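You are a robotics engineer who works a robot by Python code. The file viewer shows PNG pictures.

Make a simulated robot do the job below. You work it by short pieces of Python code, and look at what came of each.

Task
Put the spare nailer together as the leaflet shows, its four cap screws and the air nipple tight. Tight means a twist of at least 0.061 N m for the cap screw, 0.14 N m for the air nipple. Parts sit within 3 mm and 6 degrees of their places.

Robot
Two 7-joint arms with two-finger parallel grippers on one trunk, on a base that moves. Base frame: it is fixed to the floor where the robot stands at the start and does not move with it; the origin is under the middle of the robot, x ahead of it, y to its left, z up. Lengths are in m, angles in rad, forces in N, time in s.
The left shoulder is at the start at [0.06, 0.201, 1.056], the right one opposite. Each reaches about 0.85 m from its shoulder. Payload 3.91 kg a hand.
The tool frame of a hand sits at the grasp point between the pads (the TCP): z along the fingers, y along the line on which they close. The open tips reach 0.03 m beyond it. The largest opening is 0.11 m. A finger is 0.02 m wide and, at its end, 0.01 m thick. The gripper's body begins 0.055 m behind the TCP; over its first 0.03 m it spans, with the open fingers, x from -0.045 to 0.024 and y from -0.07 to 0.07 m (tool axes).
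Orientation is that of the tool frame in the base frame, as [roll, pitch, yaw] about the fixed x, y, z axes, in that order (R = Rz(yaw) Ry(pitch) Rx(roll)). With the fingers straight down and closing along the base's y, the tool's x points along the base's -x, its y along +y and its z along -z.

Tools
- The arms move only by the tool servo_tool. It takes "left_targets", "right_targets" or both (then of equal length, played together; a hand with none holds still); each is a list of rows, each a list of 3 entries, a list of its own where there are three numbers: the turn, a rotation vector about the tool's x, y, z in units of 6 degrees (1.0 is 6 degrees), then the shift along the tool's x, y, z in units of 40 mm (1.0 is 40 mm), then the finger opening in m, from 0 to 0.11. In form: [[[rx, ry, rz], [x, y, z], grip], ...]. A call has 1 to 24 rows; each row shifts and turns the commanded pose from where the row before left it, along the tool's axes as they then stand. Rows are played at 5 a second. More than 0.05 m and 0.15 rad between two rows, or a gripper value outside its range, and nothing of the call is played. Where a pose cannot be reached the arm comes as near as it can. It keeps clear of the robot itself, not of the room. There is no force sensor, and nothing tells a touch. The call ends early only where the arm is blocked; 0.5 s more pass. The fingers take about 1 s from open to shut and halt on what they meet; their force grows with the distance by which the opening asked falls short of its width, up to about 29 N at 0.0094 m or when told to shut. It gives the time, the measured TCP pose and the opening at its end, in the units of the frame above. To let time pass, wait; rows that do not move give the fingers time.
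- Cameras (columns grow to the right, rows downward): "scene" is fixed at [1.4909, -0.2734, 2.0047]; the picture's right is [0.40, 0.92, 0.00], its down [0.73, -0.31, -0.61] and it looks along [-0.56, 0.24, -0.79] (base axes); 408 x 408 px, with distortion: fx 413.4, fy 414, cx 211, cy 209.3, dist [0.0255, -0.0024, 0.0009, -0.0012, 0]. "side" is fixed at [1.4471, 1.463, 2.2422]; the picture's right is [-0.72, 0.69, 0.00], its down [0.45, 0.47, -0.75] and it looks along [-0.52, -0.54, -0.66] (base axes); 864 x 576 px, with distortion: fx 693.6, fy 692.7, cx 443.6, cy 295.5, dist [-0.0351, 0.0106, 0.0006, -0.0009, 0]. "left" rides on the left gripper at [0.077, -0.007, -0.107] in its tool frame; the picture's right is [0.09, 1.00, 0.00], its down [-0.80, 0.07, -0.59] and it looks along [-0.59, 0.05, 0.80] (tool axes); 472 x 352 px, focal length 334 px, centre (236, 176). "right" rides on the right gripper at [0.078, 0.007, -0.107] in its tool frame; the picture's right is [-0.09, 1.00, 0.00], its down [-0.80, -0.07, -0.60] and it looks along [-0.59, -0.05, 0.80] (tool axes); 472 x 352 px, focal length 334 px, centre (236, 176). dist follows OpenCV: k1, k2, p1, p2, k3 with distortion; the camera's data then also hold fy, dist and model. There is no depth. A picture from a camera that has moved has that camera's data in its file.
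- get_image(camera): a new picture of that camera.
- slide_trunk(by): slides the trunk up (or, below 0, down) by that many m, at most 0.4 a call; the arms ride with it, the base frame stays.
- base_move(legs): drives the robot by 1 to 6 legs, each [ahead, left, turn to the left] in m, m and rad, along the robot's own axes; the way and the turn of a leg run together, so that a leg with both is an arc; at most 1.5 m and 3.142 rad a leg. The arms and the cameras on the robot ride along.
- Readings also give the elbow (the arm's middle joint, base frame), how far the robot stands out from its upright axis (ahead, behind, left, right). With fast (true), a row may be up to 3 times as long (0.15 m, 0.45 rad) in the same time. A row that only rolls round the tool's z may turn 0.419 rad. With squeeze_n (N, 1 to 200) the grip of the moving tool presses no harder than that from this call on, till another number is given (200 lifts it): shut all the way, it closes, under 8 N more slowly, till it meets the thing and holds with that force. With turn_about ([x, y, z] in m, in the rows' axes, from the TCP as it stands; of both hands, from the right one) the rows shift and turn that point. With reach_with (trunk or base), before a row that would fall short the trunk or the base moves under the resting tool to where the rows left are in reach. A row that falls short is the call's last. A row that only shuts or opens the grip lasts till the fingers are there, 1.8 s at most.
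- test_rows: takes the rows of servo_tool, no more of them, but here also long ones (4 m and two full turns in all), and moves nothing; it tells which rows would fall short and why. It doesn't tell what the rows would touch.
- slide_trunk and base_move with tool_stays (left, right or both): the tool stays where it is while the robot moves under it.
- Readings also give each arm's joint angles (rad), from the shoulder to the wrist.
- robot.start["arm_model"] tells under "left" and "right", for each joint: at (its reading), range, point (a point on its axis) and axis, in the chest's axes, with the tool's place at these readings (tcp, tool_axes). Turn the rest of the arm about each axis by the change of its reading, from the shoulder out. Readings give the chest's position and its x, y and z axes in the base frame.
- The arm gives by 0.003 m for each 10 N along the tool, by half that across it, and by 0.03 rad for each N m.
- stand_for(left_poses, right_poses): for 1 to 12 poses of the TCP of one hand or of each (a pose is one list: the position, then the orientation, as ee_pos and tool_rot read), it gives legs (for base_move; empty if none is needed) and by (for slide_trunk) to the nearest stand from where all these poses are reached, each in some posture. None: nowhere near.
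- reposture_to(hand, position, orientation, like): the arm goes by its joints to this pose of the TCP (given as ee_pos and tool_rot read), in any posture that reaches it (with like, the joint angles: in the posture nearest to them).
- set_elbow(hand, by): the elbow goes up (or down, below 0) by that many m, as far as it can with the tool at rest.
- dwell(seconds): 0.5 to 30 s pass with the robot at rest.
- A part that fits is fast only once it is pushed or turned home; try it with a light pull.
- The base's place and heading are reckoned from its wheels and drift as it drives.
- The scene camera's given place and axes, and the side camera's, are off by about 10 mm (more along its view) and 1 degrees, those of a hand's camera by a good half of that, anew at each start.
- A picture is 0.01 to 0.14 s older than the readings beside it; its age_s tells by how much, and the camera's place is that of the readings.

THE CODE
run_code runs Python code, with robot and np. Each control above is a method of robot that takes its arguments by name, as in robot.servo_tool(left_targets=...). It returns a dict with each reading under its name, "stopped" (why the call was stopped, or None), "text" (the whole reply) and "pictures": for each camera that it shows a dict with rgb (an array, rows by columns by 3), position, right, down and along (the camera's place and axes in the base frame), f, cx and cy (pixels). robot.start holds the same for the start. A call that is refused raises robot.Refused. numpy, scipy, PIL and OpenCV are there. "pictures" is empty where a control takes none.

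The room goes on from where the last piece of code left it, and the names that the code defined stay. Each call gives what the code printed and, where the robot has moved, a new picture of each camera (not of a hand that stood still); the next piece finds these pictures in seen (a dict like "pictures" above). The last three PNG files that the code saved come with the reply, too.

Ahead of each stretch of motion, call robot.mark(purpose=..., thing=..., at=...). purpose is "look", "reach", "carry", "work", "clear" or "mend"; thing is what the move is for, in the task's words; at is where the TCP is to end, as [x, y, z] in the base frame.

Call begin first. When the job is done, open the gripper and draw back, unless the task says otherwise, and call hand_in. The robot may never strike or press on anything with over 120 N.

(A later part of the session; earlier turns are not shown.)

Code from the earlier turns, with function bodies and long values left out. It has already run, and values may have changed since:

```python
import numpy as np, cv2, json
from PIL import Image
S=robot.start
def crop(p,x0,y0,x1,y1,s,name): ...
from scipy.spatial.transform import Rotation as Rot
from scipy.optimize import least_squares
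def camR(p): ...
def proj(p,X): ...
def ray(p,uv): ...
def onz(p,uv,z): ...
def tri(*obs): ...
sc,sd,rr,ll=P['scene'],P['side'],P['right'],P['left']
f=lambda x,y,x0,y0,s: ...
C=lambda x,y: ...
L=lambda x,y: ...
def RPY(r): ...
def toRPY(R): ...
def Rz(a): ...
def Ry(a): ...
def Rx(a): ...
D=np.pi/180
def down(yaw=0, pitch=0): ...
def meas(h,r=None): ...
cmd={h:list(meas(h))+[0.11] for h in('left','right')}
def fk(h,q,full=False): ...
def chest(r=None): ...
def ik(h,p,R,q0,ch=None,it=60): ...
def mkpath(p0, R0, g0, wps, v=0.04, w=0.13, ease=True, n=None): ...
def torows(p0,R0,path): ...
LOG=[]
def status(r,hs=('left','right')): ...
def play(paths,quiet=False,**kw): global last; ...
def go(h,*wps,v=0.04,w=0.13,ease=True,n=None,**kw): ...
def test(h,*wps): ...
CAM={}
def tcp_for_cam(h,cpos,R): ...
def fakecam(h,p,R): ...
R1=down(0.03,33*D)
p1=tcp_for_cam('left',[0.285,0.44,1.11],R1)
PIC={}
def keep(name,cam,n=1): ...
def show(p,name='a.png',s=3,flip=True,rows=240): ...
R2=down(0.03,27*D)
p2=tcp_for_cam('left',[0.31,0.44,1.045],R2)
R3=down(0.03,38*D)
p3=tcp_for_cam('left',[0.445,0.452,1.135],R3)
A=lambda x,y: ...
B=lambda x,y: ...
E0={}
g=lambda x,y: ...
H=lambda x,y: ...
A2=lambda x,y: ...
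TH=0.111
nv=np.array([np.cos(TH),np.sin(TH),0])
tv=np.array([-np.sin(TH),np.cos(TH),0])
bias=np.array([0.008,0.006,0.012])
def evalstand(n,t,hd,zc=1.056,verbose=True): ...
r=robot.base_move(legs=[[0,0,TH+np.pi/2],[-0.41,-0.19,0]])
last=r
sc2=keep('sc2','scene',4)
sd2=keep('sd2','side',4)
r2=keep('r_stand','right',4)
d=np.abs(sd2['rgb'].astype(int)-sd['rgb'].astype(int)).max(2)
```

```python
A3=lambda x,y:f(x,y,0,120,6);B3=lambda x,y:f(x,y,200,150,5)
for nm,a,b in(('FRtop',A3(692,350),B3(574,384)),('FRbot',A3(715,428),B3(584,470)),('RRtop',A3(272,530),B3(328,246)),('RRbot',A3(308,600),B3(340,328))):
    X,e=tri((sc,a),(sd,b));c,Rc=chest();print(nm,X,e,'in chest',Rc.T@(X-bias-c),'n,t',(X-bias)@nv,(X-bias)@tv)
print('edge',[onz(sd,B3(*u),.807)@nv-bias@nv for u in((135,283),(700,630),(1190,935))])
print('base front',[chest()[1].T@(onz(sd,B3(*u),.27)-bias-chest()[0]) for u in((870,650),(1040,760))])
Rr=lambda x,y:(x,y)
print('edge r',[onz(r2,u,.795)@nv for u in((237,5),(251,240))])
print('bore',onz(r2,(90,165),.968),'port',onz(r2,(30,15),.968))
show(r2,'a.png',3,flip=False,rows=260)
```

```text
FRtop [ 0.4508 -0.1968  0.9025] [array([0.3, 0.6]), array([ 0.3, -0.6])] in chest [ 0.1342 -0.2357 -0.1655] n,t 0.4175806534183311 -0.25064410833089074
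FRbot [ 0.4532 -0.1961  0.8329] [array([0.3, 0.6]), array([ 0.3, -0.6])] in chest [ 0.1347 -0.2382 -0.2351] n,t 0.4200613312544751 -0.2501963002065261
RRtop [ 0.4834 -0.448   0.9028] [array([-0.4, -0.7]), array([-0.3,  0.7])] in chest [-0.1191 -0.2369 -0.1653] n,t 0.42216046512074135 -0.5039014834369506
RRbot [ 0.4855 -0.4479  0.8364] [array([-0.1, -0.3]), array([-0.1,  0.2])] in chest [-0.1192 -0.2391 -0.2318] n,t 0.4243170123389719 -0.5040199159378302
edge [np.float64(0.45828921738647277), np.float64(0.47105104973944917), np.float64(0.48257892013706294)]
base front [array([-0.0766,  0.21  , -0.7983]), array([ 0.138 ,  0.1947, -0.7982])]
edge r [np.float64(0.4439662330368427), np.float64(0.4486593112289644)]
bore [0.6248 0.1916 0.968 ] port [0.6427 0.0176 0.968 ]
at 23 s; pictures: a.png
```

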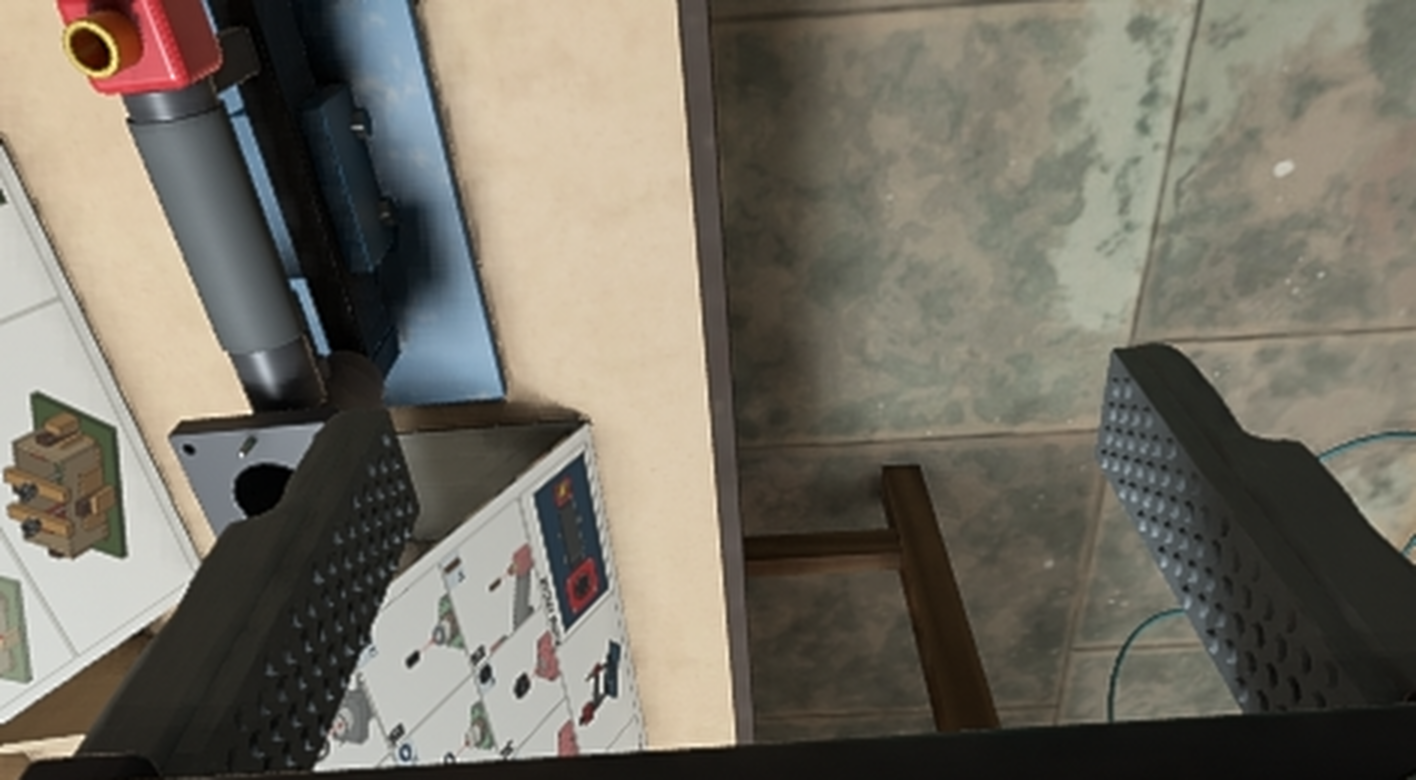

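```python
for h in('left','right'): cmd[h]=list(meas(h))+[0.11]
nLOG0=len(LOG)
Hc=np.array([0.627,0.19,0.97])
RL=down(TH+0.09,55*D);pL=tcp_for_cam('left',Hc-0.29*nv+[0,0,0.075],RL)
print(pL,proj(fakecam('left',pL,RL),[Hc,Hc+[0,0,.06],Hc+[0,0,.12],[.645,.017,.97]]))
Ra=down(0*D);pa=np.array([0.69,-0.24,1.10])
fc=fakecam('right',pa,Ra)
for k in E0: print(k,np.round(proj(fc,E0[k]-bias)[0]),end='; ')
test('left',(pL,RL,0.11));test('right',(pa,Ra,0.11))
print(ik('left',pL,RL,last['left_joint angles']))
```

```text
[0.4667 0.1903 1.0478] [[194.1557  76.4947]
 [189.3945 146.7951]
 [184.6826 216.3673]
 [-31.6075  51.45  ]]
sleeve [273. 205.]; piston [296. 234.]; valve [341. 212.]; defl [334. 144.]; muffler [201. 174.]; blue [191. 201.]; bumper [250. 229.]; nipple [133. 231.]; filter [190. 133.]; cap [202.  93.]; s1 [123. 252.]; s2 [146. 249.]; s3 [169. 245.]; s4 [194. 242.]; key bend [105. 180.]; key long end [162. 171.]; key short end [113. 201.]; wall R [114. 285.]; wall L [370. 246.]; gasket [119. 118.]; black [302.  71.]; orange [232. 137.]; dust [263.  59.]; c1 [24. 71.]; c2 [361.  -5.]; every row is in reach
every row is in reach
(array([-0.5791,  1.1437,  0.2125,  0.9679,  0.4142,  0.6525, -1.1622]), np.float64(1.1922381889941213e-07))
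at 23 s; pictures: scene, side
```

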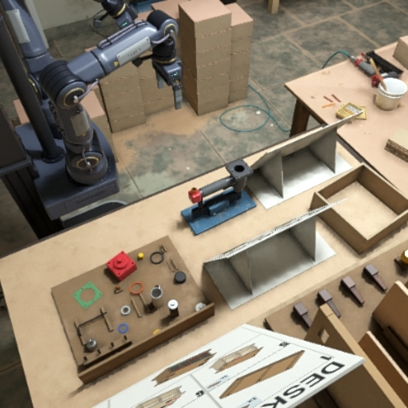

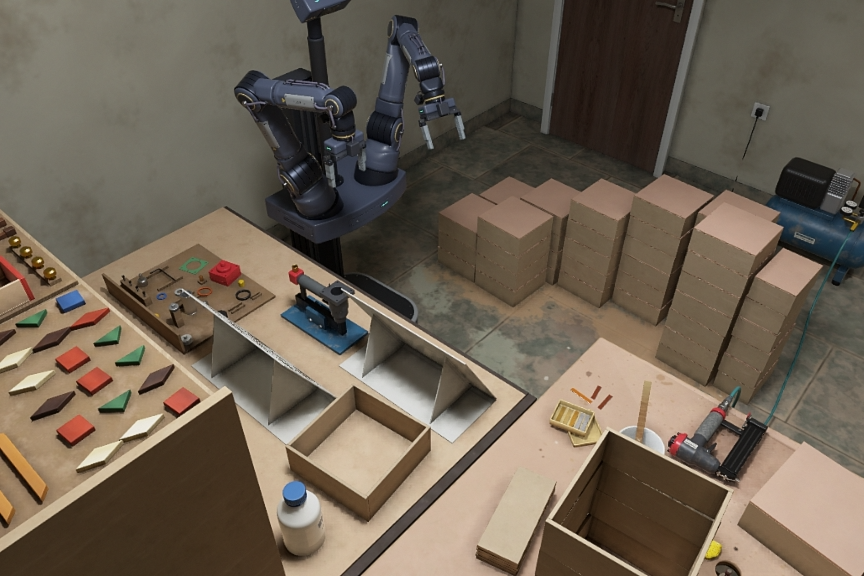

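```python
RL=down(TH-0.03,55*D);pL=tcp_for_cam('left',Hc-0.29*nv+[0,0,0.075],RL)
Ra=down(0);pa=np.array([0.725,-0.265,1.09])
robot.mark(purpose='reach',thing='cylinder sleeve',at=[0.91,-0.21,0.87])
pr=mkpath(*cmd['right'],[([0.60,-0.09,1.17],down(50*D),None),(pa,Ra,0.11)])
pl=mkpath(*cmd['left'],[(pL,RL,0.11)],n=len(pr))
r=play({'left':pl,'right':pr})
p=keep('T1','right',6);show(p,'a.png',4,rows=250)
p=keep('L0','left',8);show(p,'b.png',4)
```

```text
left p [0.4673 0.1748 1.0484] err mm [-2.3  0.1  0.6] rot err deg [0.28 0.02 0.09] gap 0.1097 q [-0.581, 1.136, 0.199, 0.969, 0.478, 0.747, -1.279]
right p [ 0.7238 -0.2629  1.0889] err mm [-1.2  2.1 -1.1] rot err deg [-0.03  0.29 -0.15] gap 0.1101 q [0.735, -0.435, -0.593, 1.866, -0.33, 1.307, 0.407]
t 27.0 stopped None
at 27 s; pictures: scene, right, left, side, a.png, b.png
```

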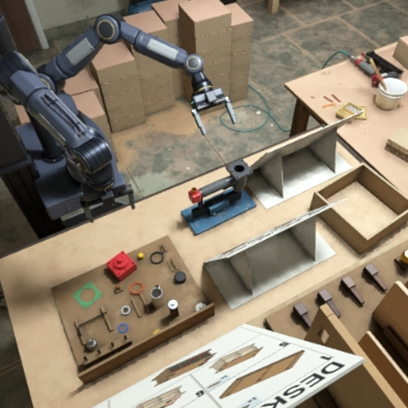

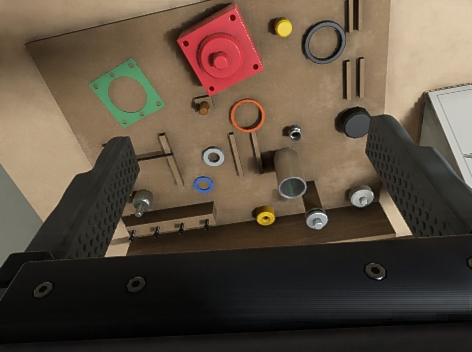

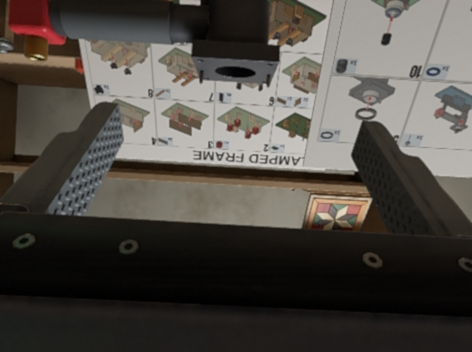

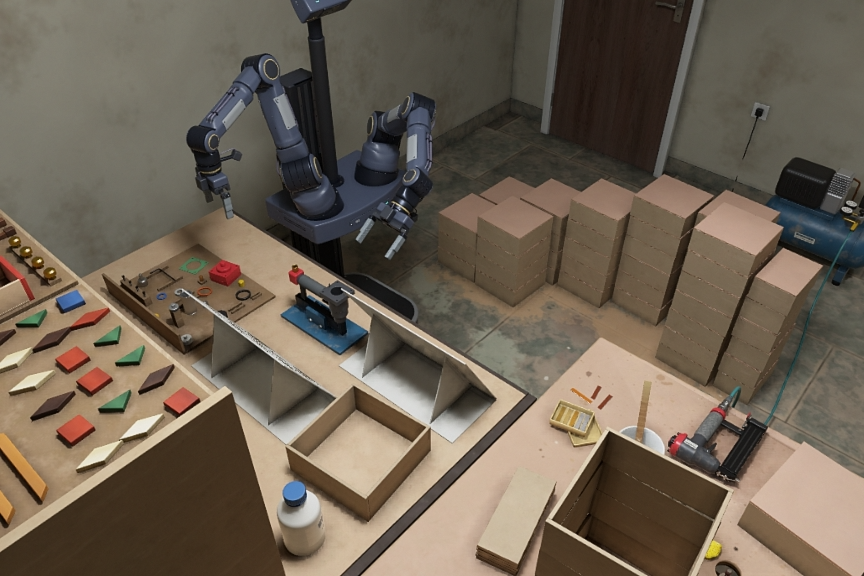

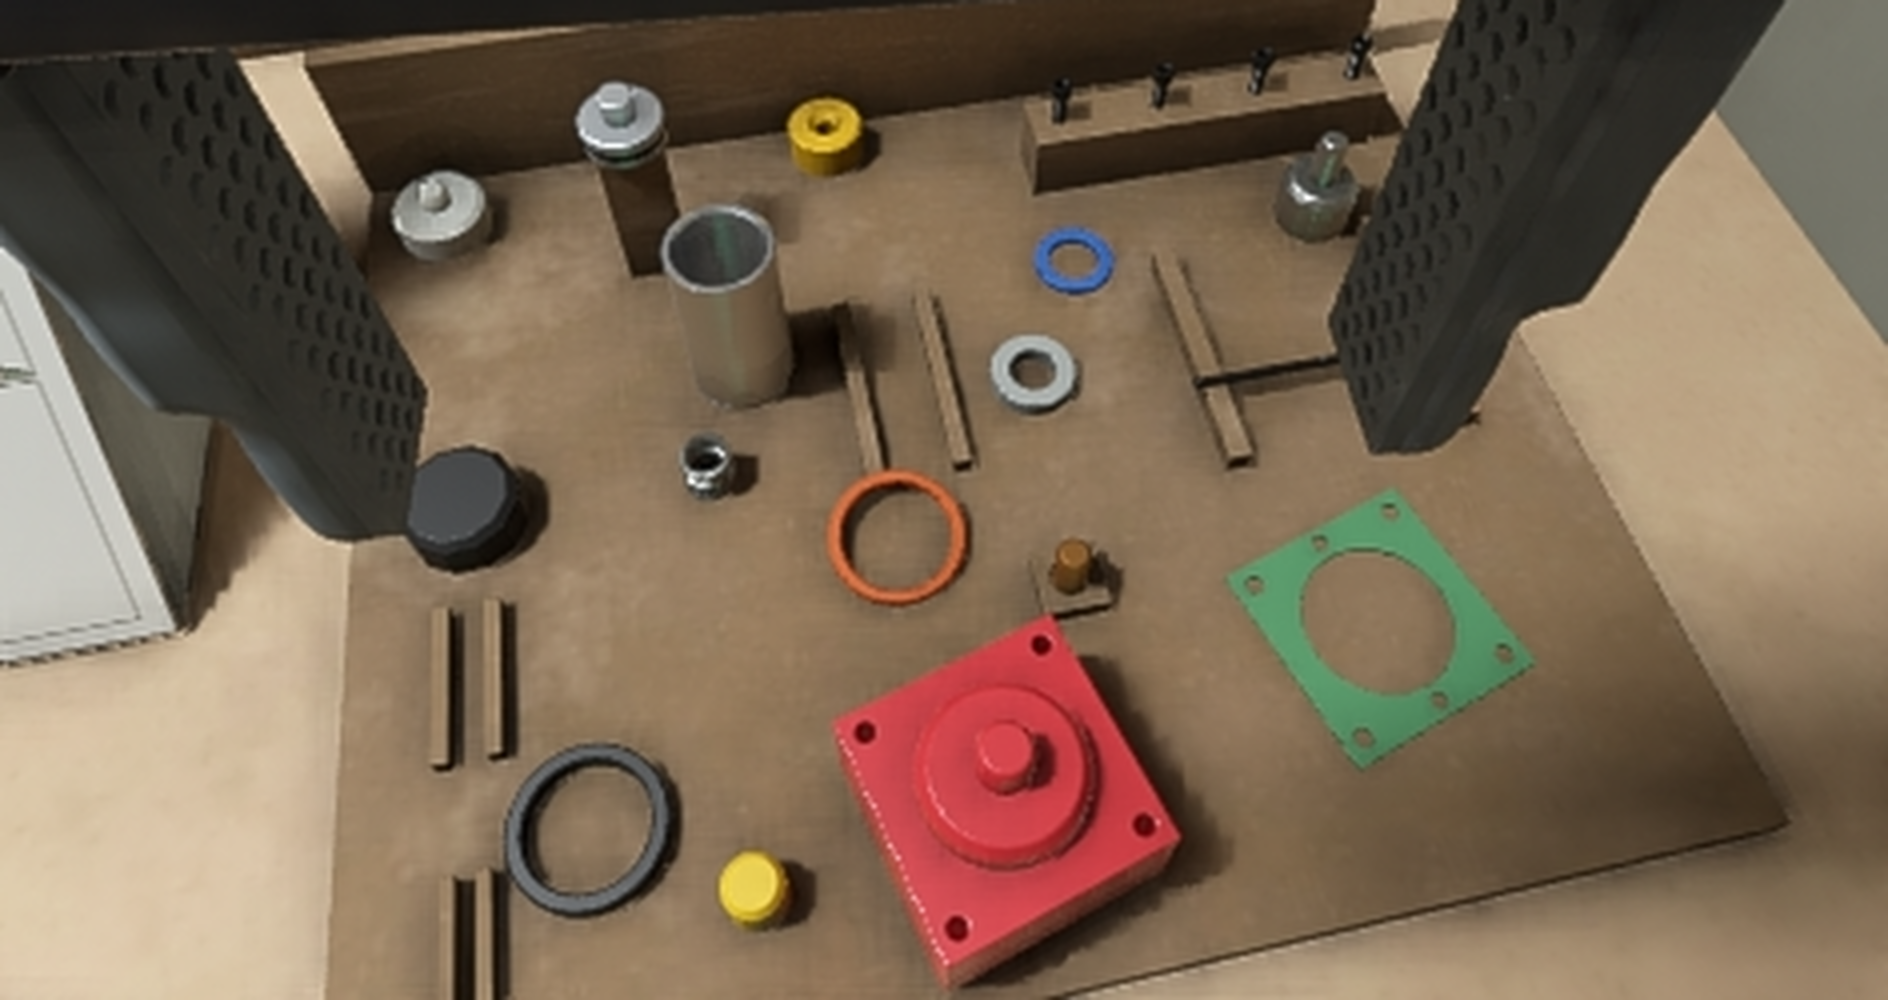

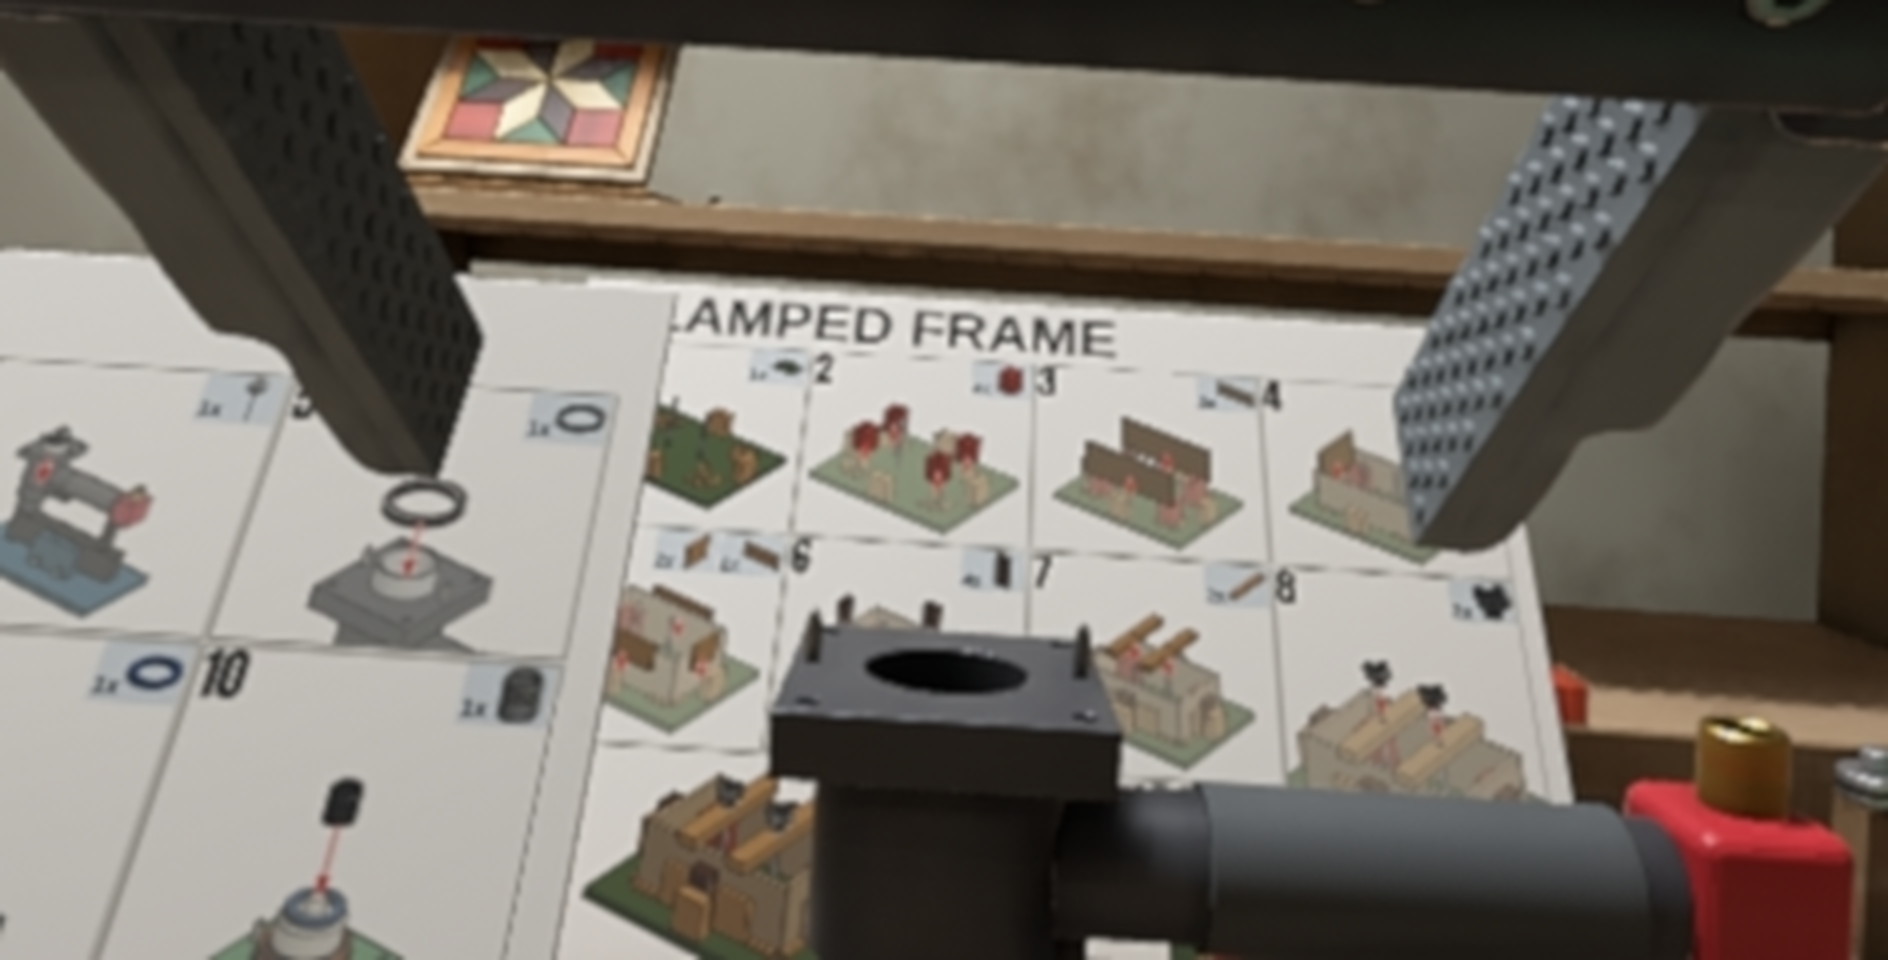

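```python
Z=lambda x,y,rows=250,s=4:(471-((x+.5)/s-.5),rows-1-((y+.5)/s-.5))
T1=PIC['T1']
print('sleeve',onz(T1,Z(720,249),.868),onz(T1,Z(720,249),.875),'gasket',onz(T1,Z(1378,622),.802),'orange',onz(T1,Z(898,537),.805))
pb=np.array([0.80,-0.255,1.0]);Rb=down(3*D)
r=go('right',(pb,Rb,0.11))
p=keep('T2','right',6);show(p,'a.png',4,rows=250)
```

```text
sleeve [ 0.9103 -0.2127  0.868 ] [ 0.9047 -0.2137  0.875 ] gasket [ 0.7967 -0.4081  0.802 ] orange [ 0.8376 -0.2617  0.805 ]
right p [ 0.7992 -0.2552  0.9996] err mm [-0.8 -0.2 -0.4] rot err deg [-0.04  0.06 -0.16] gap 0.1101 q [0.621, 0.007, -1.031, 1.782, 0.042, 1.007, -0.023]
t 28.3 stopped None
at 28 s; pictures: scene, right, side, a.png
```

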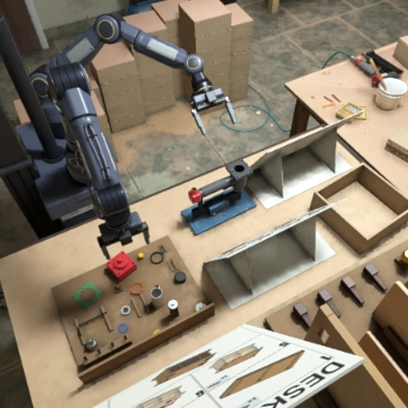

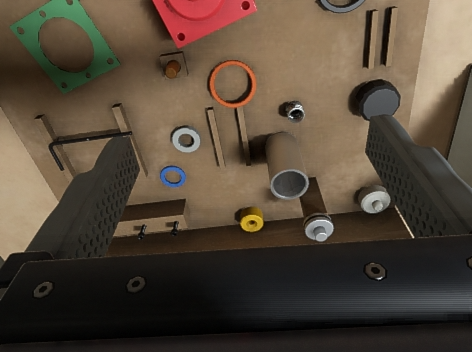

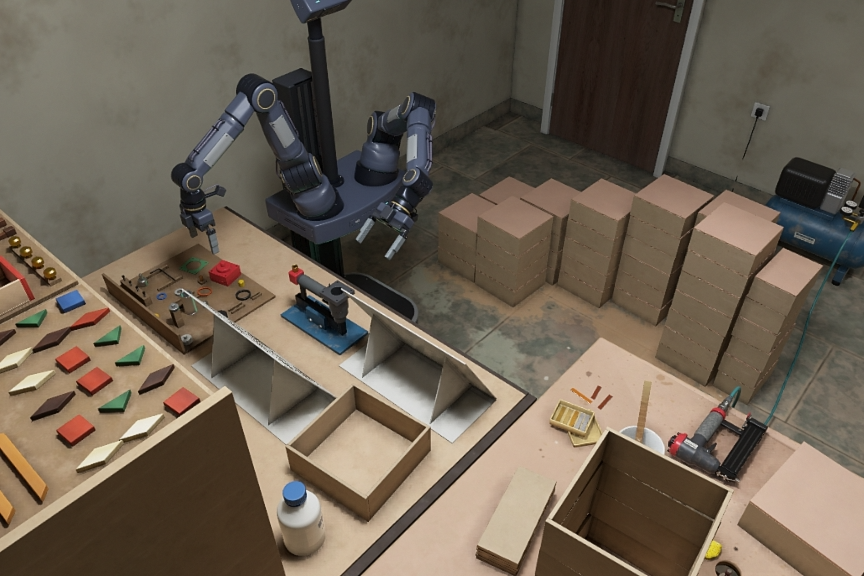

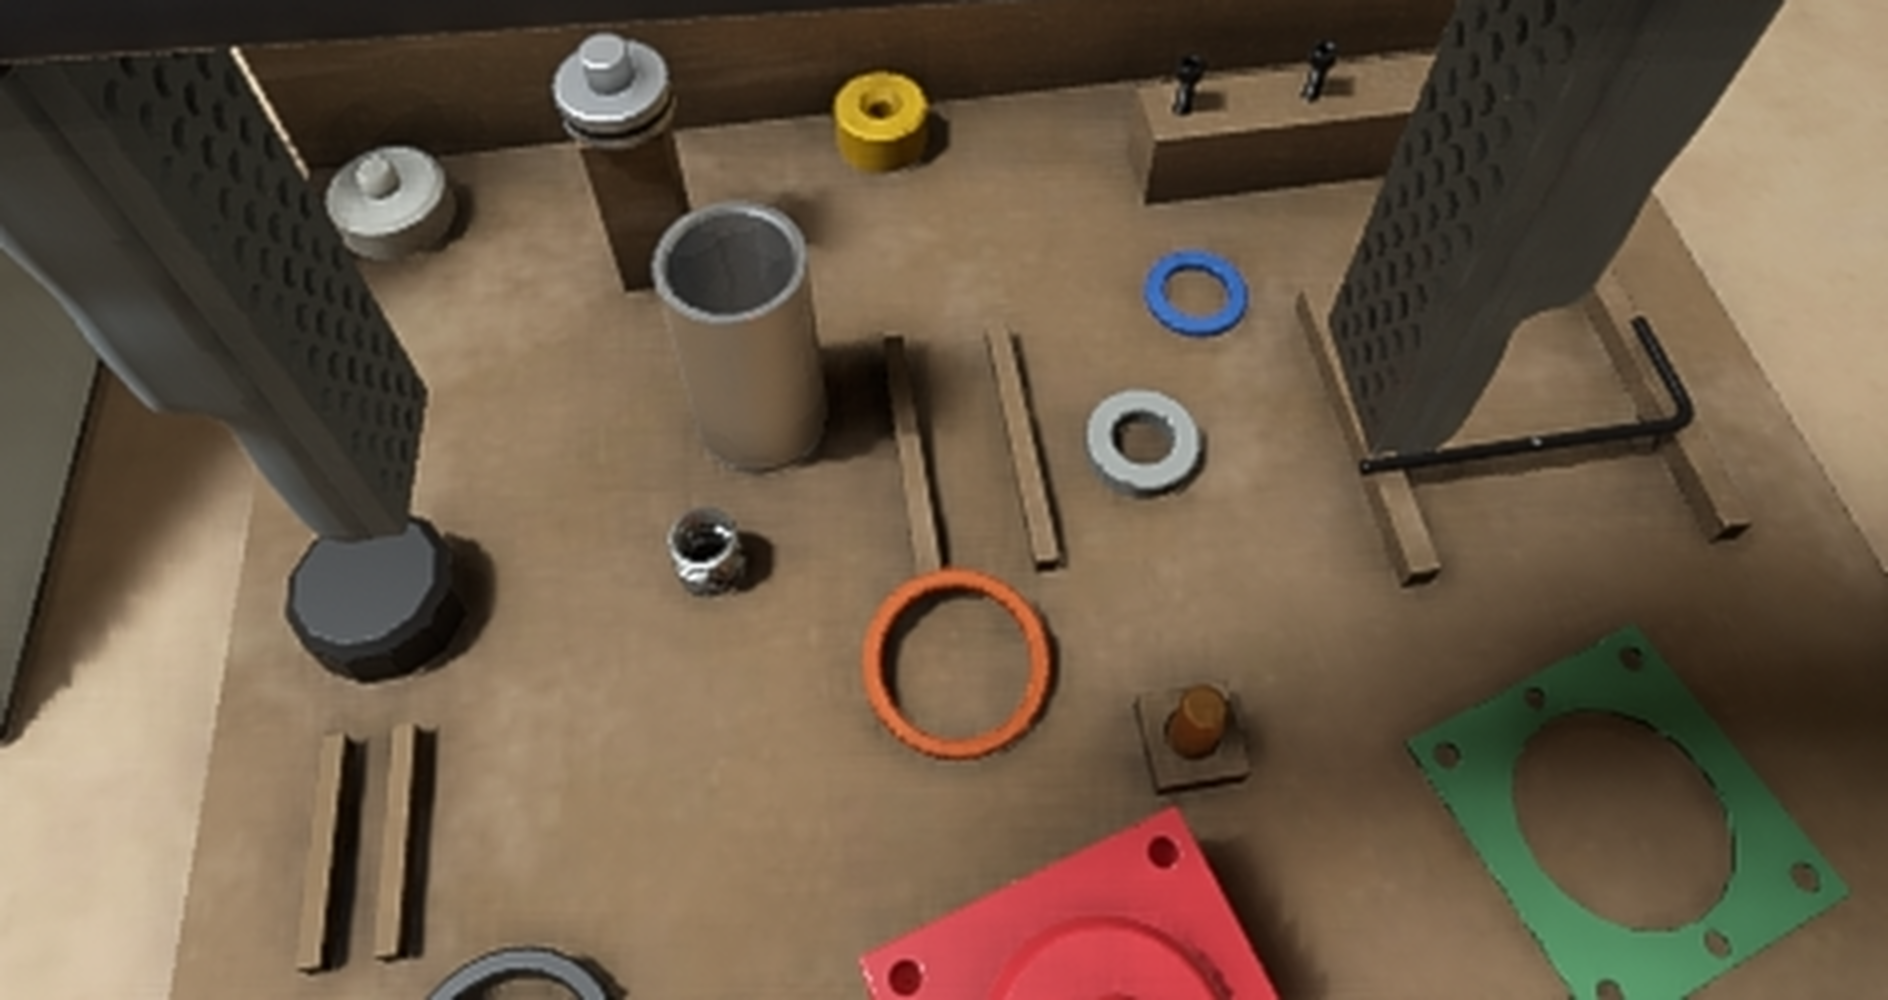

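```python
PIC['T1']['cmd']=(pa,Ra,0.11);PIC['T2']['cmd']=(pb,Rb,0.11);PIC['L0']['cmd']=(pL,RL,0.11)
_keep=keep
def keep(name,cam='right',n=6):
    p=_keep(name,cam,n)
    if cam in cmd: p['cmd']=tuple(cmd[cam])
    p['cmdR']=tuple(cmd['right'])
    return p
print(tri((PIC['T1'],Z(720,249)),(PIC['T2'],Z(731,262))),tri((PIC['T1'],Z(898,537)),(PIC['T2'],Z(958,663))),tri((PIC['T1'],Z(1378,622)),(PIC['T2'],Z(1625,818))))
pc=np.array([0.905,-0.213,0.935]);Rc_=down(15*D)
r=go('right',([0.88,-0.222,0.965],down(12*D),0.085),(pc,Rc_,0.07))
p=keep('T3');show(p,'a.png',4,rows=250)
```

```text
(array([ 0.8741, -0.2189,  0.9127]), [array([-0.1, -0.1]), array([0.1, 0.2])]) (array([ 0.8388, -0.2609,  0.8024]), [array([ 0.6, -0.2]), array([-0.9,  0.2])]) (array([ 0.8024, -0.4138,  0.7855]), [array([ 0.3, -0.4]), array([-0.5,  0.6])])
right p [ 0.9044 -0.2141  0.9349] err mm [-0.6 -1.1 -0.1] rot err deg [-0.14 -0.04 -0.18] gap 0.0701 q [0.976, 0.496, -0.876, 1.407, 0.485, 1.075, -0.447]
t 29.7 stopped None
at 30 s; pictures: scene, right, side, a.png
```

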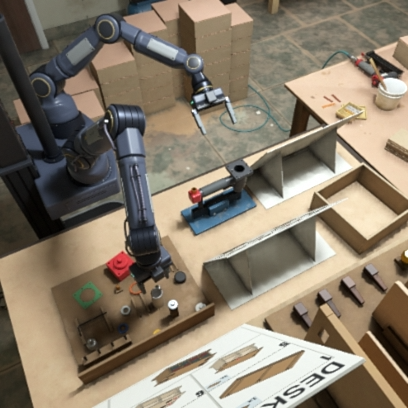

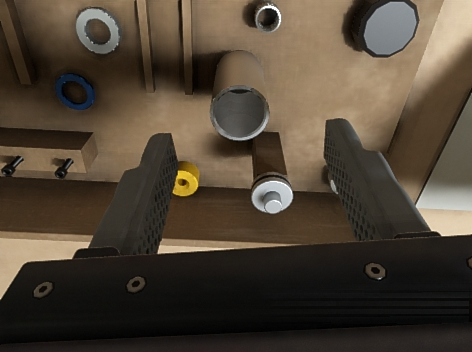

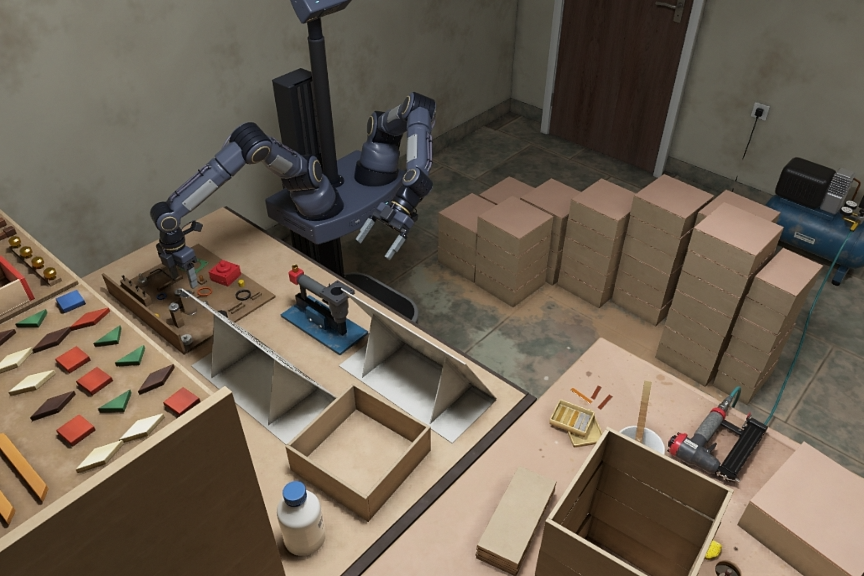

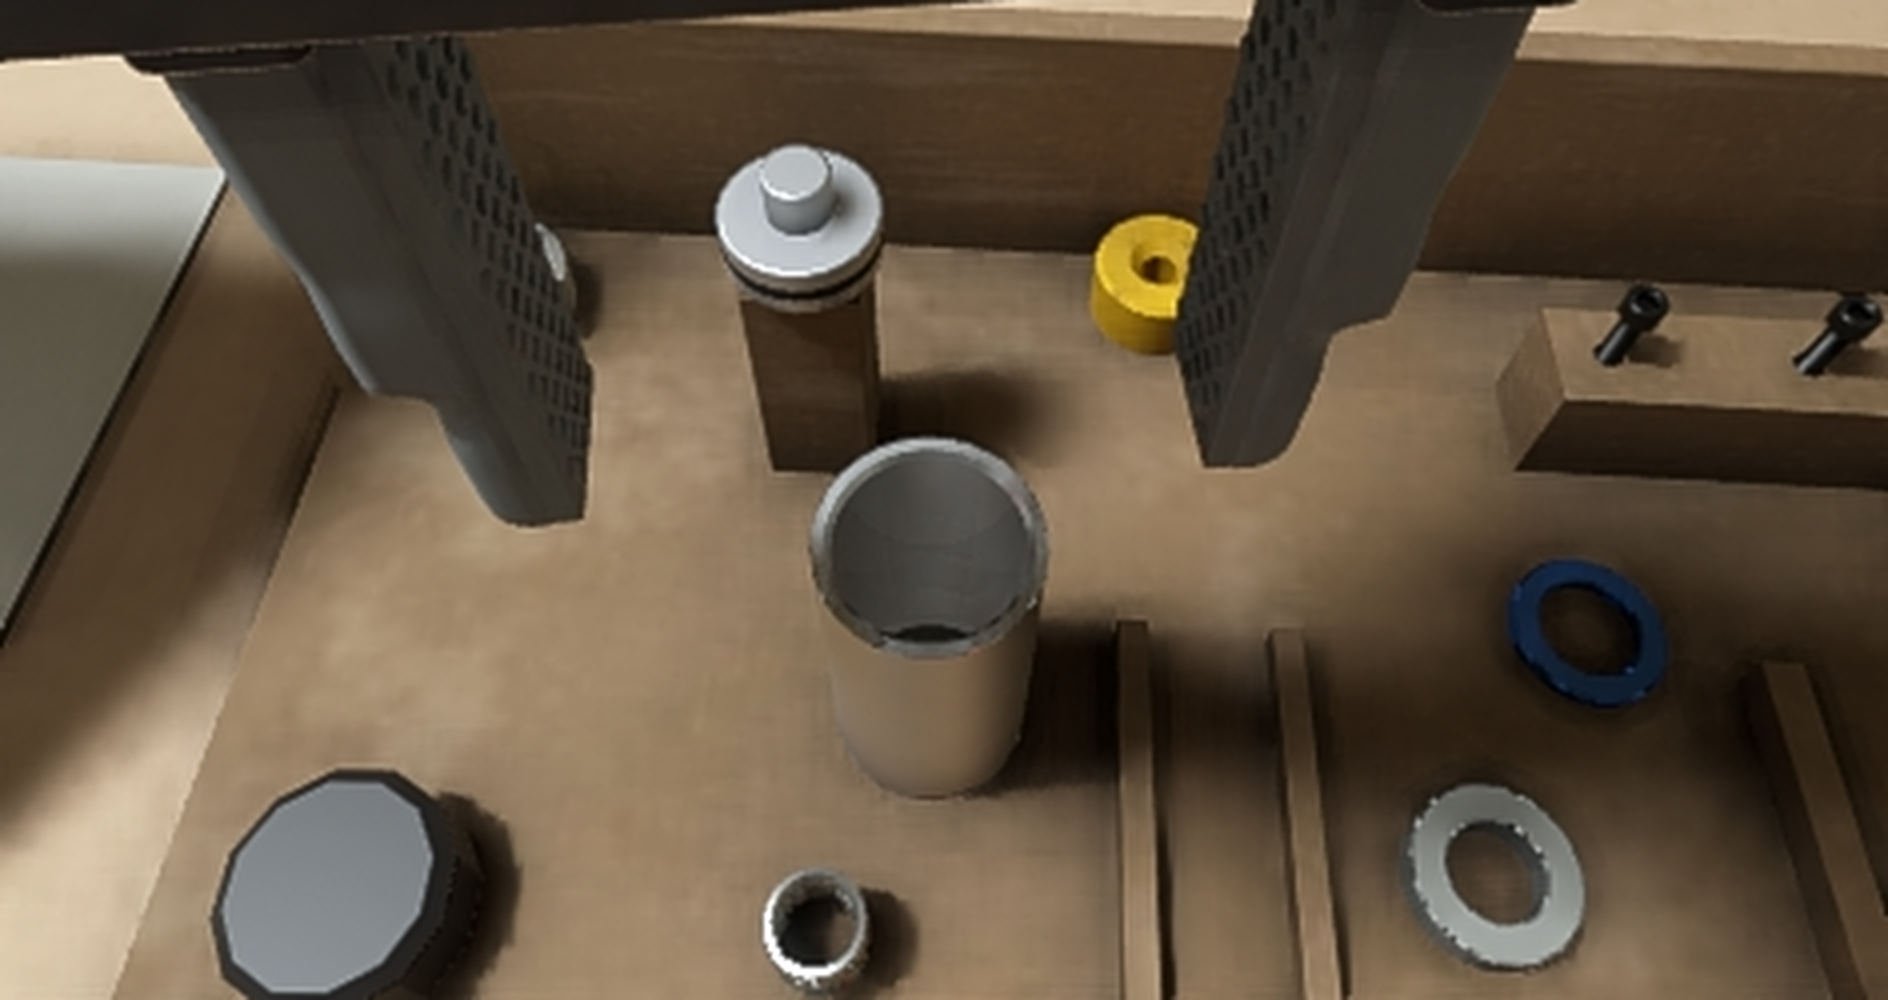

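```python
from scipy.ndimage import map_coordinates, gaussian_filter
HE={'t':np.array([0.078,0.007,-0.107]),'R':CAM['right'][1].copy(),'f':334.2}  # R: rows=cam axes in tool frame
HE0={k:np.copy(v) for k,v in HE.items()}
DP={}   # per-picture pose corrections
def rv(v): return Rot.from_rotvec(v).as_matrix()
def camof(name,he=None,dp=None):
    he=he or HE;pic=PIC[name]
    if pic['cam']!='right': return LC if 'lc' not in pic else pic['lc']
    p,R=pic['cmd'][:2]
    d=DP.get(name,np.zeros(6)) if dp is None else dp
    R=rv(d[3:])@R;p=p+d[:3]
    return (p+R@he['t'],he['R']@R.T,he['f'])
def pj(c,X):
    Xc=(np.atleast_2d(X)-c[0])@c[1].T
    return Xc[:,:2]/Xc[:,2:]*c[2]+[235.5,175.5]
def rays(c,uv):
    uv=np.atleast_2d(uv);v=np.c_[(uv-[235.5,175.5])/c[2],np.ones(len(uv))]@c[1];return v
def bz(c,uv,z):
    v=rays(c,uv);X=c[0]+v*((z-c[0][2])/v[:,2:]);return X[0] if np.ndim(uv)==1 else X
def tri2(*obs):
    A=np.zeros((3,3));b=np.zeros(3)
    for n,uv in obs:
        c=camof(n);v=rays(c,uv)[0];v/=np.linalg.norm(v);M=np.eye(3)-np.outer(v,v);A+=M;b+=M@c[0]
    return np.linalg.solve(A,b)
def circ(C,r,a,ax=None):
    a=np.asarray(a);o=np.c_[np.cos(a),np.sin(a),0*a]*r
    if ax is not None: o=o@rv([-ax[1],ax[0],0]).T
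    return np.asarray(C)[:3]+o
def edges(im,uv,nrm,search=2.5,w=None,pol=0,minc=6):
    im=im.astype(np.float32);s=np.arange(-search-1,search+1.01,0.25)
    tg=np.c_[-nrm[:,1],nrm[:,0]];pr=0
    for o in(-.7,0,.7):
        xy=uv[:,None,:]+s[None,:,None]*nrm[:,None,:]+o*tg[:,None,:]
        pr=pr+np.stack([map_coordinates(im[...,k],[xy[...,1],xy[...,0]],order=1,mode='nearest') for k in range(3)],-1)/3
    g=pr[:,4:]-pr[:,:-4];sm=s[2:-2]
    if w is None: m=np.linalg.norm(g,axis=2)/1.73
    else:
        m=g@np.array(w,float);m=np.abs(m) if pol==0 else np.maximum(m*pol,0)
    m=gaussian_filter(m,(0,1.2));out=[];idx=[]
    for i in range(len(uv)):
        j=np.argmax(m[i]*np.exp(-(sm/(1.5*search))**2))
        while 0<j<len(sm)-1 and m[i,j+1]>m[i,j]: j+=1
        while 0<j<len(sm)-1 and m[i,j-1]>m[i,j]: j-=1
        if j==0 or j==len(sm)-1 or m[i,j]<minc: continue
        dd=(m[i,j-1]-m[i,j+1])/(2*(m[i,j-1]-2*m[i,j]+m[i,j+1])-1e-9)
        q=uv[i]+(sm[j]+.25*dd)*nrm[i]
        if 1<q[0]<470 and 1<q[1]<350: out.append(q);idx.append(i)
    return np.array(out).reshape(-1,2),np.array(idx,int)
def circ_edges(name,C,r,arc=None,c=None,ax=None,n=None,**k):
    c=c or camof(name)
    az=np.arctan2(*(np.asarray(C)[:3]-c[0])[[1,0]])   # arc is relative to the far side
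    a0,a1=arc or(-180,180)
    px=r/np.linalg.norm(np.asarray(C)[:3]-c[0])*c[2]
    n=n or int(np.clip(px*(a1-a0)*D/1.5,8,70))
    a=az+(a0+(a1-a0)*(np.arange(n)+.5)/n)*D
    uv=pj(c,circ(C,r,a,ax));t=pj(c,circ(C,r,a+1e-3,ax))-uv;nr=np.c_[t[:,1],-t[:,0]];nr/=np.linalg.norm(nr,axis=1)[:,None]
    nr*=np.sign(((uv-pj(c,np.asarray(C)[:3]))*nr).sum(1))[:,None]
    return edges(PIC[name]['rgb'],uv,nr,**k)[0]
def circ_res(c,C,r,uv,ax=None):
    C=np.asarray(C)[:3];Ra_=np.eye(3) if ax is None else rv([-ax[1],ax[0],0])
    v=rays(c,uv);nz=Ra_[:,2];X=c[0]+v*(((C-c[0])@nz)/(v@nz))[:,None];o=(X-C)@Ra_
    a=np.arctan2(o[:,1],o[:,0])
    for _ in range(2):
        q=pj(c,circ(C,r,a,ax));t=(pj(c,circ(C,r,a+1e-4,ax))-q)/1e-4
        a=a+np.clip(((uv-q)*t).sum(1)/(t*t).sum(1),-.3,.3)
    q=pj(c,circ(C,r,a,ax));t=pj(c,circ(C,r,a+1e-4,ax))-q;t/=np.linalg.norm(t,axis=1)[:,None]
    return (uv-q)[:,0]*t[:,1]-(uv-q)[:,1]*t[:,0]
FP={};OP=[]   # point features, observations
def addpt(k,**o):
    ob=[(n,np.array(Z(*u))) for n,u in o.items()];FP[k]=tri2(*ob)
    for n,u in ob: OP.append((k,n,u))
addpt('g1',T1=(1388,511),T2=(1630,657));addpt('g2',T1=(1319,543),T2=(1534,697));addpt('g3',T1=(1253,584),T2=(1446,754));addpt('g4',T1=(1503,653),T2=(1803,877));addpt('g5',T1=(1438,700),T2=(1716,942))
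addpt('c1',T1=(1040,645),T2=(1163,852));addpt('c2',T1=(864,733),T2=(904,975))
addpt('blk1',T1=(1035,192),T2=(1146,203),T3=(1516,470));addpt('blk2',T1=(1036,144),T2=(1154,141),T3=(1563,400))
addpt('pst',T1=(631,276),T2=(626,290),T3=(773,470))
addpt('ptop',T1=(614,95),T2=(603,50),T3=(796,173));addpt('blue',T1=(1074,260),T2=(1196,293),T3=(1588,632));addpt('muf',T1=(1033,369),T2=(1143,437),T3=(1496,874))
addpt('slv',T1=(720,249),T2=(731,262),T3=(929,548));addpt('bump',T1=(825,120),T2=(880,102),T3=(1153,255));addpt('spr',T1=(706,458),T2=(704,539),T3=(815,924))
addpt('s4',T1=(1061,84),T2=(1190,64),T3=(1647,298));addpt('s3',T1=(1163,70),T2=(1323,49),T3=(1860,309))
OF=[((.01,1),.11,Z(408,535)),((-.01,1),.11,Z(426,392)),((.01,-1),.11,Z(1372,452)),((-.01,-1),.11,Z(1330,322)),((.01,1),.07,Z(584,519)),((-.01,1),.07,Z(593,372)),((.01,-1),.07,Z(1205,467)),((-.01,-1),.07,Z(1177,335))]
FC={};OC=[]
def BA(verbose=True,fw=1.0):
    global HE,FG
    names=sorted({o[1] for o in OP}|{o[1] for o in OC});names=[n for n in names if PIC[n]['cam']=='right']
    kp=list(FP);kc=list(FC)
    x0=np.r_[HE['t'],Rot.from_matrix(HE['R']@HE0['R'].T).as_rotvec(),FG,np.ravel([DP.get(n,np.zeros(6)) for n in names]),np.ravel([FP[k] for k in kp]),np.ravel([FC[k] for k in kc])]
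    def un(x):
        he={'t':x[:3],'R':rv(x[3:6])@HE0['R'],'f':334.2};i=9
        dp={n:x[i+6*j:i+6*j+6] for j,n in enumerate(names)};i+=6*len(names)
        fp={k:x[i+3*j:i+3*j+3] for j,k in enumerate(kp)};i+=3*len(kp)
        fc={k:x[i+4*j:i+4*j+4] for j,k in enumerate(kc)}
        return he,x[6:9],dp,fp,fc
    def res(x,sep=False):
        he,fg,dp,fp,fc=un(x);cs={n:camof(n,he,dp[n]) for n in names}
        a=[(pj(cs[n],fp[k])[0]-u)/0.35 for k,n,u in OP]
        b=[circ_res(cs[n],fc[k],fc[k][3],u)/0.3*min(1,(12/len(u))**.5) for k,n,u in OC]
        ct=(he['t'],he['R'],he['f'])
        c=[(pj(ct,[np.sign(s[0])*fg[0],s[1]*(g/2+fg[1]),fg[2]])[0]-u)/0.4*fw for s,g,u in OF]
        pr=[(x[:3]-HE0['t'])/0.006,x[3:6]/0.012,(fg-[.009,0,.03])/[.001,.0005,.0005]]+[dp[n]/([5e-4]*3+[.002]*3) for n in names]
        if sep: return a,b,c
        return np.concatenate(a+b+c+pr)
    s=least_squares(res,x0,loss='soft_l1',f_scale=2,x_scale='jac',max_nfev=30)
    HE,FG,dp,fp,fc=un(s.x);DP.update(dp);FP.update(fp);FC.update(fc)
    cov=np.linalg.pinv(s.jac.T@s.jac);sg=np.sqrt(np.diag(cov))
    if verbose:
        a,b,c=res(s.x,True)
        print('HE t',HE['t'],'+-',sg[:3],'rot deg',s.x[3:6]/D,'+-',sg[3:6]/D,'FG',FG)
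        print('rms pt',np.sqrt(np.mean(np.square(a)))*.35,'finger',np.round(np.array(c).ravel()*.4/fw,1))
        for n in names: print(n,np.round(dp[n][:3]*1e3,2),np.round(dp[n][3:]/D,2))
FG=np.array([.009,0,.03])
BA()
for k in FP: print(k,FP[k])
```

```text
HE t [ 0.081   0.0019 -0.1088] +- [0.0008 0.0006 0.0011] rot deg [-0.8387  0.278  -0.1685] +- [0.2344 0.2064 0.0935] FG [0.0094 0.0009 0.03  ]
rms pt 0.1485625665176388 finger [ 0.6  0.4 -0.3  0.1 -0.1 -0.3 -0.2  0.1 -0.1  0.1 -0.2 -1.6 -0.1 -0.   0.7  0.3]
T1 [-0.08  0.19 -0.13] [0.02 0.15 0.06]
T2 [ 0.06 -0.12  0.24] [-0.01 -0.1   0.  ]
T3 [ 0.02 -0.07 -0.1 ] [ 0.01 -0.03 -0.04]
g1 [ 0.8312 -0.4314  0.7911]
g2 [ 0.8236 -0.4068  0.7871]
g3 [ 0.8101 -0.3806  0.7899]
g4 [ 0.7802 -0.4542  0.7891]
g5 [ 0.7677 -0.4294  0.7891]
c1 [ 0.7831 -0.305   0.8249]
c2 [ 0.7635 -0.2524  0.8214]
blk1 [ 0.9833 -0.3322  0.7865]
blk2 [ 0.9825 -0.3309  0.8163]
pst [ 0.9559 -0.1734  0.787 ]
ptop [ 0.9701 -0.1825  0.8701]
blue [ 0.9468 -0.3423  0.7888]
muf [ 0.896  -0.3194  0.7939]
slv [ 0.9116 -0.2159  0.8567]
bump [ 1.024  -0.2499  0.7926]
spr [ 0.8669 -0.2042  0.8013]
s4 [ 0.9962 -0.3411  0.8344]
s3 [ 0.9998 -0.3806  0.835 ]
at 30 s; pictures: none, as the robot has not moved
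```

```python
def overlay(name,items,box=None,s=6,fn='a.png',flip=True,c=None,ret=False,gain=1):
    c=c or camof(name);im=PIC[name]['rgb']
    if box is None: box=(0,0,472,250)
    x0,y0,x1,y1=[int(v) for v in box];x0=max(x0,0);y0=max(y0,0)
    sub=im[y0:y1,x0:x1]
    if gain!=1: sub=(255*(sub/255.)**(1/gain)).astype(np.uint8)
    big=cv2.resize(np.ascontiguousarray(sub),None,fx=s,fy=s,interpolation=cv2.INTER_LANCZOS4)
    T=lambda u:((np.atleast_2d(u)-[x0,y0]+.5)*s-.5)
    for it in items:
        col=it[-1] if isinstance(it[-1],tuple) else (0,255,0)
        if it[0]=='c':
            u=T(pj(c,circ(it[1],it[2],np.linspace(0,2*np.pi,41),it[3] if len(it)>4 else None)))
            for q in u: cv2.circle(big,tuple((q*16).astype(int)),14,col,-1,cv2.LINE_AA,4)
        elif it[0]=='l':
            cv2.polylines(big,[(T(pj(c,it[1]))*16).astype(np.int32)],False,col,1,cv2.LINE_AA,4)
        elif it[0]=='u':
            for q in T(it[1]): cv2.circle(big,tuple((q*16).astype(int)),20,col,-1,cv2.LINE_AA,4)
        elif it[0]=='p':
            for q in T(pj(c,it[1])): cv2.drawMarker(big,tuple(np.round(q).astype(int)),col,cv2.MARKER_CROSS,12,1)
    if flip: big=np.ascontiguousarray(big[::-1,::-1])
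    if ret: return big
    Image.fromarray(big).save(fn)
def addcirc(k,C,r,views,**kw):
    global OC
    FC[k]=np.r_[np.asarray(C)[:3],r]
    for n in views:
        OC=[o for o in OC if not(o[0]==k and o[1]==n)]
        u=circ_edges(n,C,r,**kw)
        if len(u)>4: OC.append((k,n,u))
V3=['T1','T2','T3']
addcirc('slv_o',FP['slv'],.016,V3,arc=(-75,75),search=2)
addcirc('blue_o',FP['blue'],.0135,V3,search=2,w=(-1,0,1),pol=-1,arc=(-90,90));addcirc('blue_i',FP['blue'],.0085,V3,search=2,w=(-1,0,1),pol=1,arc=(90,270))
addcirc('muf_o',FP['muf'],.014,V3,search=2,w=(.3,.3,.3),pol=-1);addcirc('muf_i',FP['muf'],.0075,V3,search=2,w=(.3,.3,.3),pol=1)
gc=tri2(('T1',Z(1378,622)),('T2',Z(1625,818)));print(gc)
addcirc('gas_i',gc,.0215,['T1','T2'],search=3,w=(-1,1,0),pol=1)
oc=bz(camof('T2'),np.array(Z(958,663)),.7905)
addcirc('or_o',oc,.0205,['T1','T2'],search=2,w=(1,-1,0),pol=-1,arc=(-90,90))
pd=bz(camof('T3'),np.array(Z(799,212)),.860)
addcirc('pist',pd,.0135,V3,search=2,w=(.3,.3,.3),pol=-1,arc=(40,320))
OP=[o for o in OP if o[0] not in('blue','muf','slv')]
for k in('blue','muf','slv'): FP.pop(k)
BA()
for k in FC: print(k,FC[k])
for n,fn in zip(V3,'abc'):
    overlay(n,[('c',FC[k],FC[k][3]) for k in FC]+[('u',u,(255,0,0)) for k,m,u in OC if m==n],s=4,fn=fn+'.png')
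```

```text
[ 0.7939 -0.4177  0.7899]
HE t [ 0.0809  0.002  -0.1088] +- [0.0007 0.0006 0.0011] rot deg [-0.8567  0.3125 -0.1711] +- [0.205  0.181  0.0903] FG [0.0094 0.0009 0.03  ]
rms pt 0.1658512736747977 finger [ 0.6  0.3 -0.3  0.1 -0.1 -0.3 -0.2  0.1 -0.1  0.1 -0.2 -1.6 -0.1  0.   0.7  0.4]
T1 [-0.09  0.13  0.01] [0.04 0.16 0.06]
T2 [ 0.22 -0.1   0.09] [-0.03 -0.1   0.  ]
T3 [-0.12 -0.03 -0.1 ] [ 0.02 -0.03 -0.05]
slv_o [ 0.9161 -0.2144  0.8506  0.0156]
blue_o [ 0.9468 -0.3423  0.7899  0.0148]
blue_i [ 0.9475 -0.3425  0.7891  0.0096]
muf_o [ 0.8964 -0.3196  0.7932  0.0149]
muf_i [ 0.8961 -0.3194  0.7938  0.0086]
gas_i [ 0.7951 -0.4184  0.7879  0.0244]
or_o [ 0.8377 -0.265   0.7911  0.024 ]
pist [ 0.9711 -0.1817  0.8586  0.0146]
at 30 s; pictures: a.png, b.png, c.png
```

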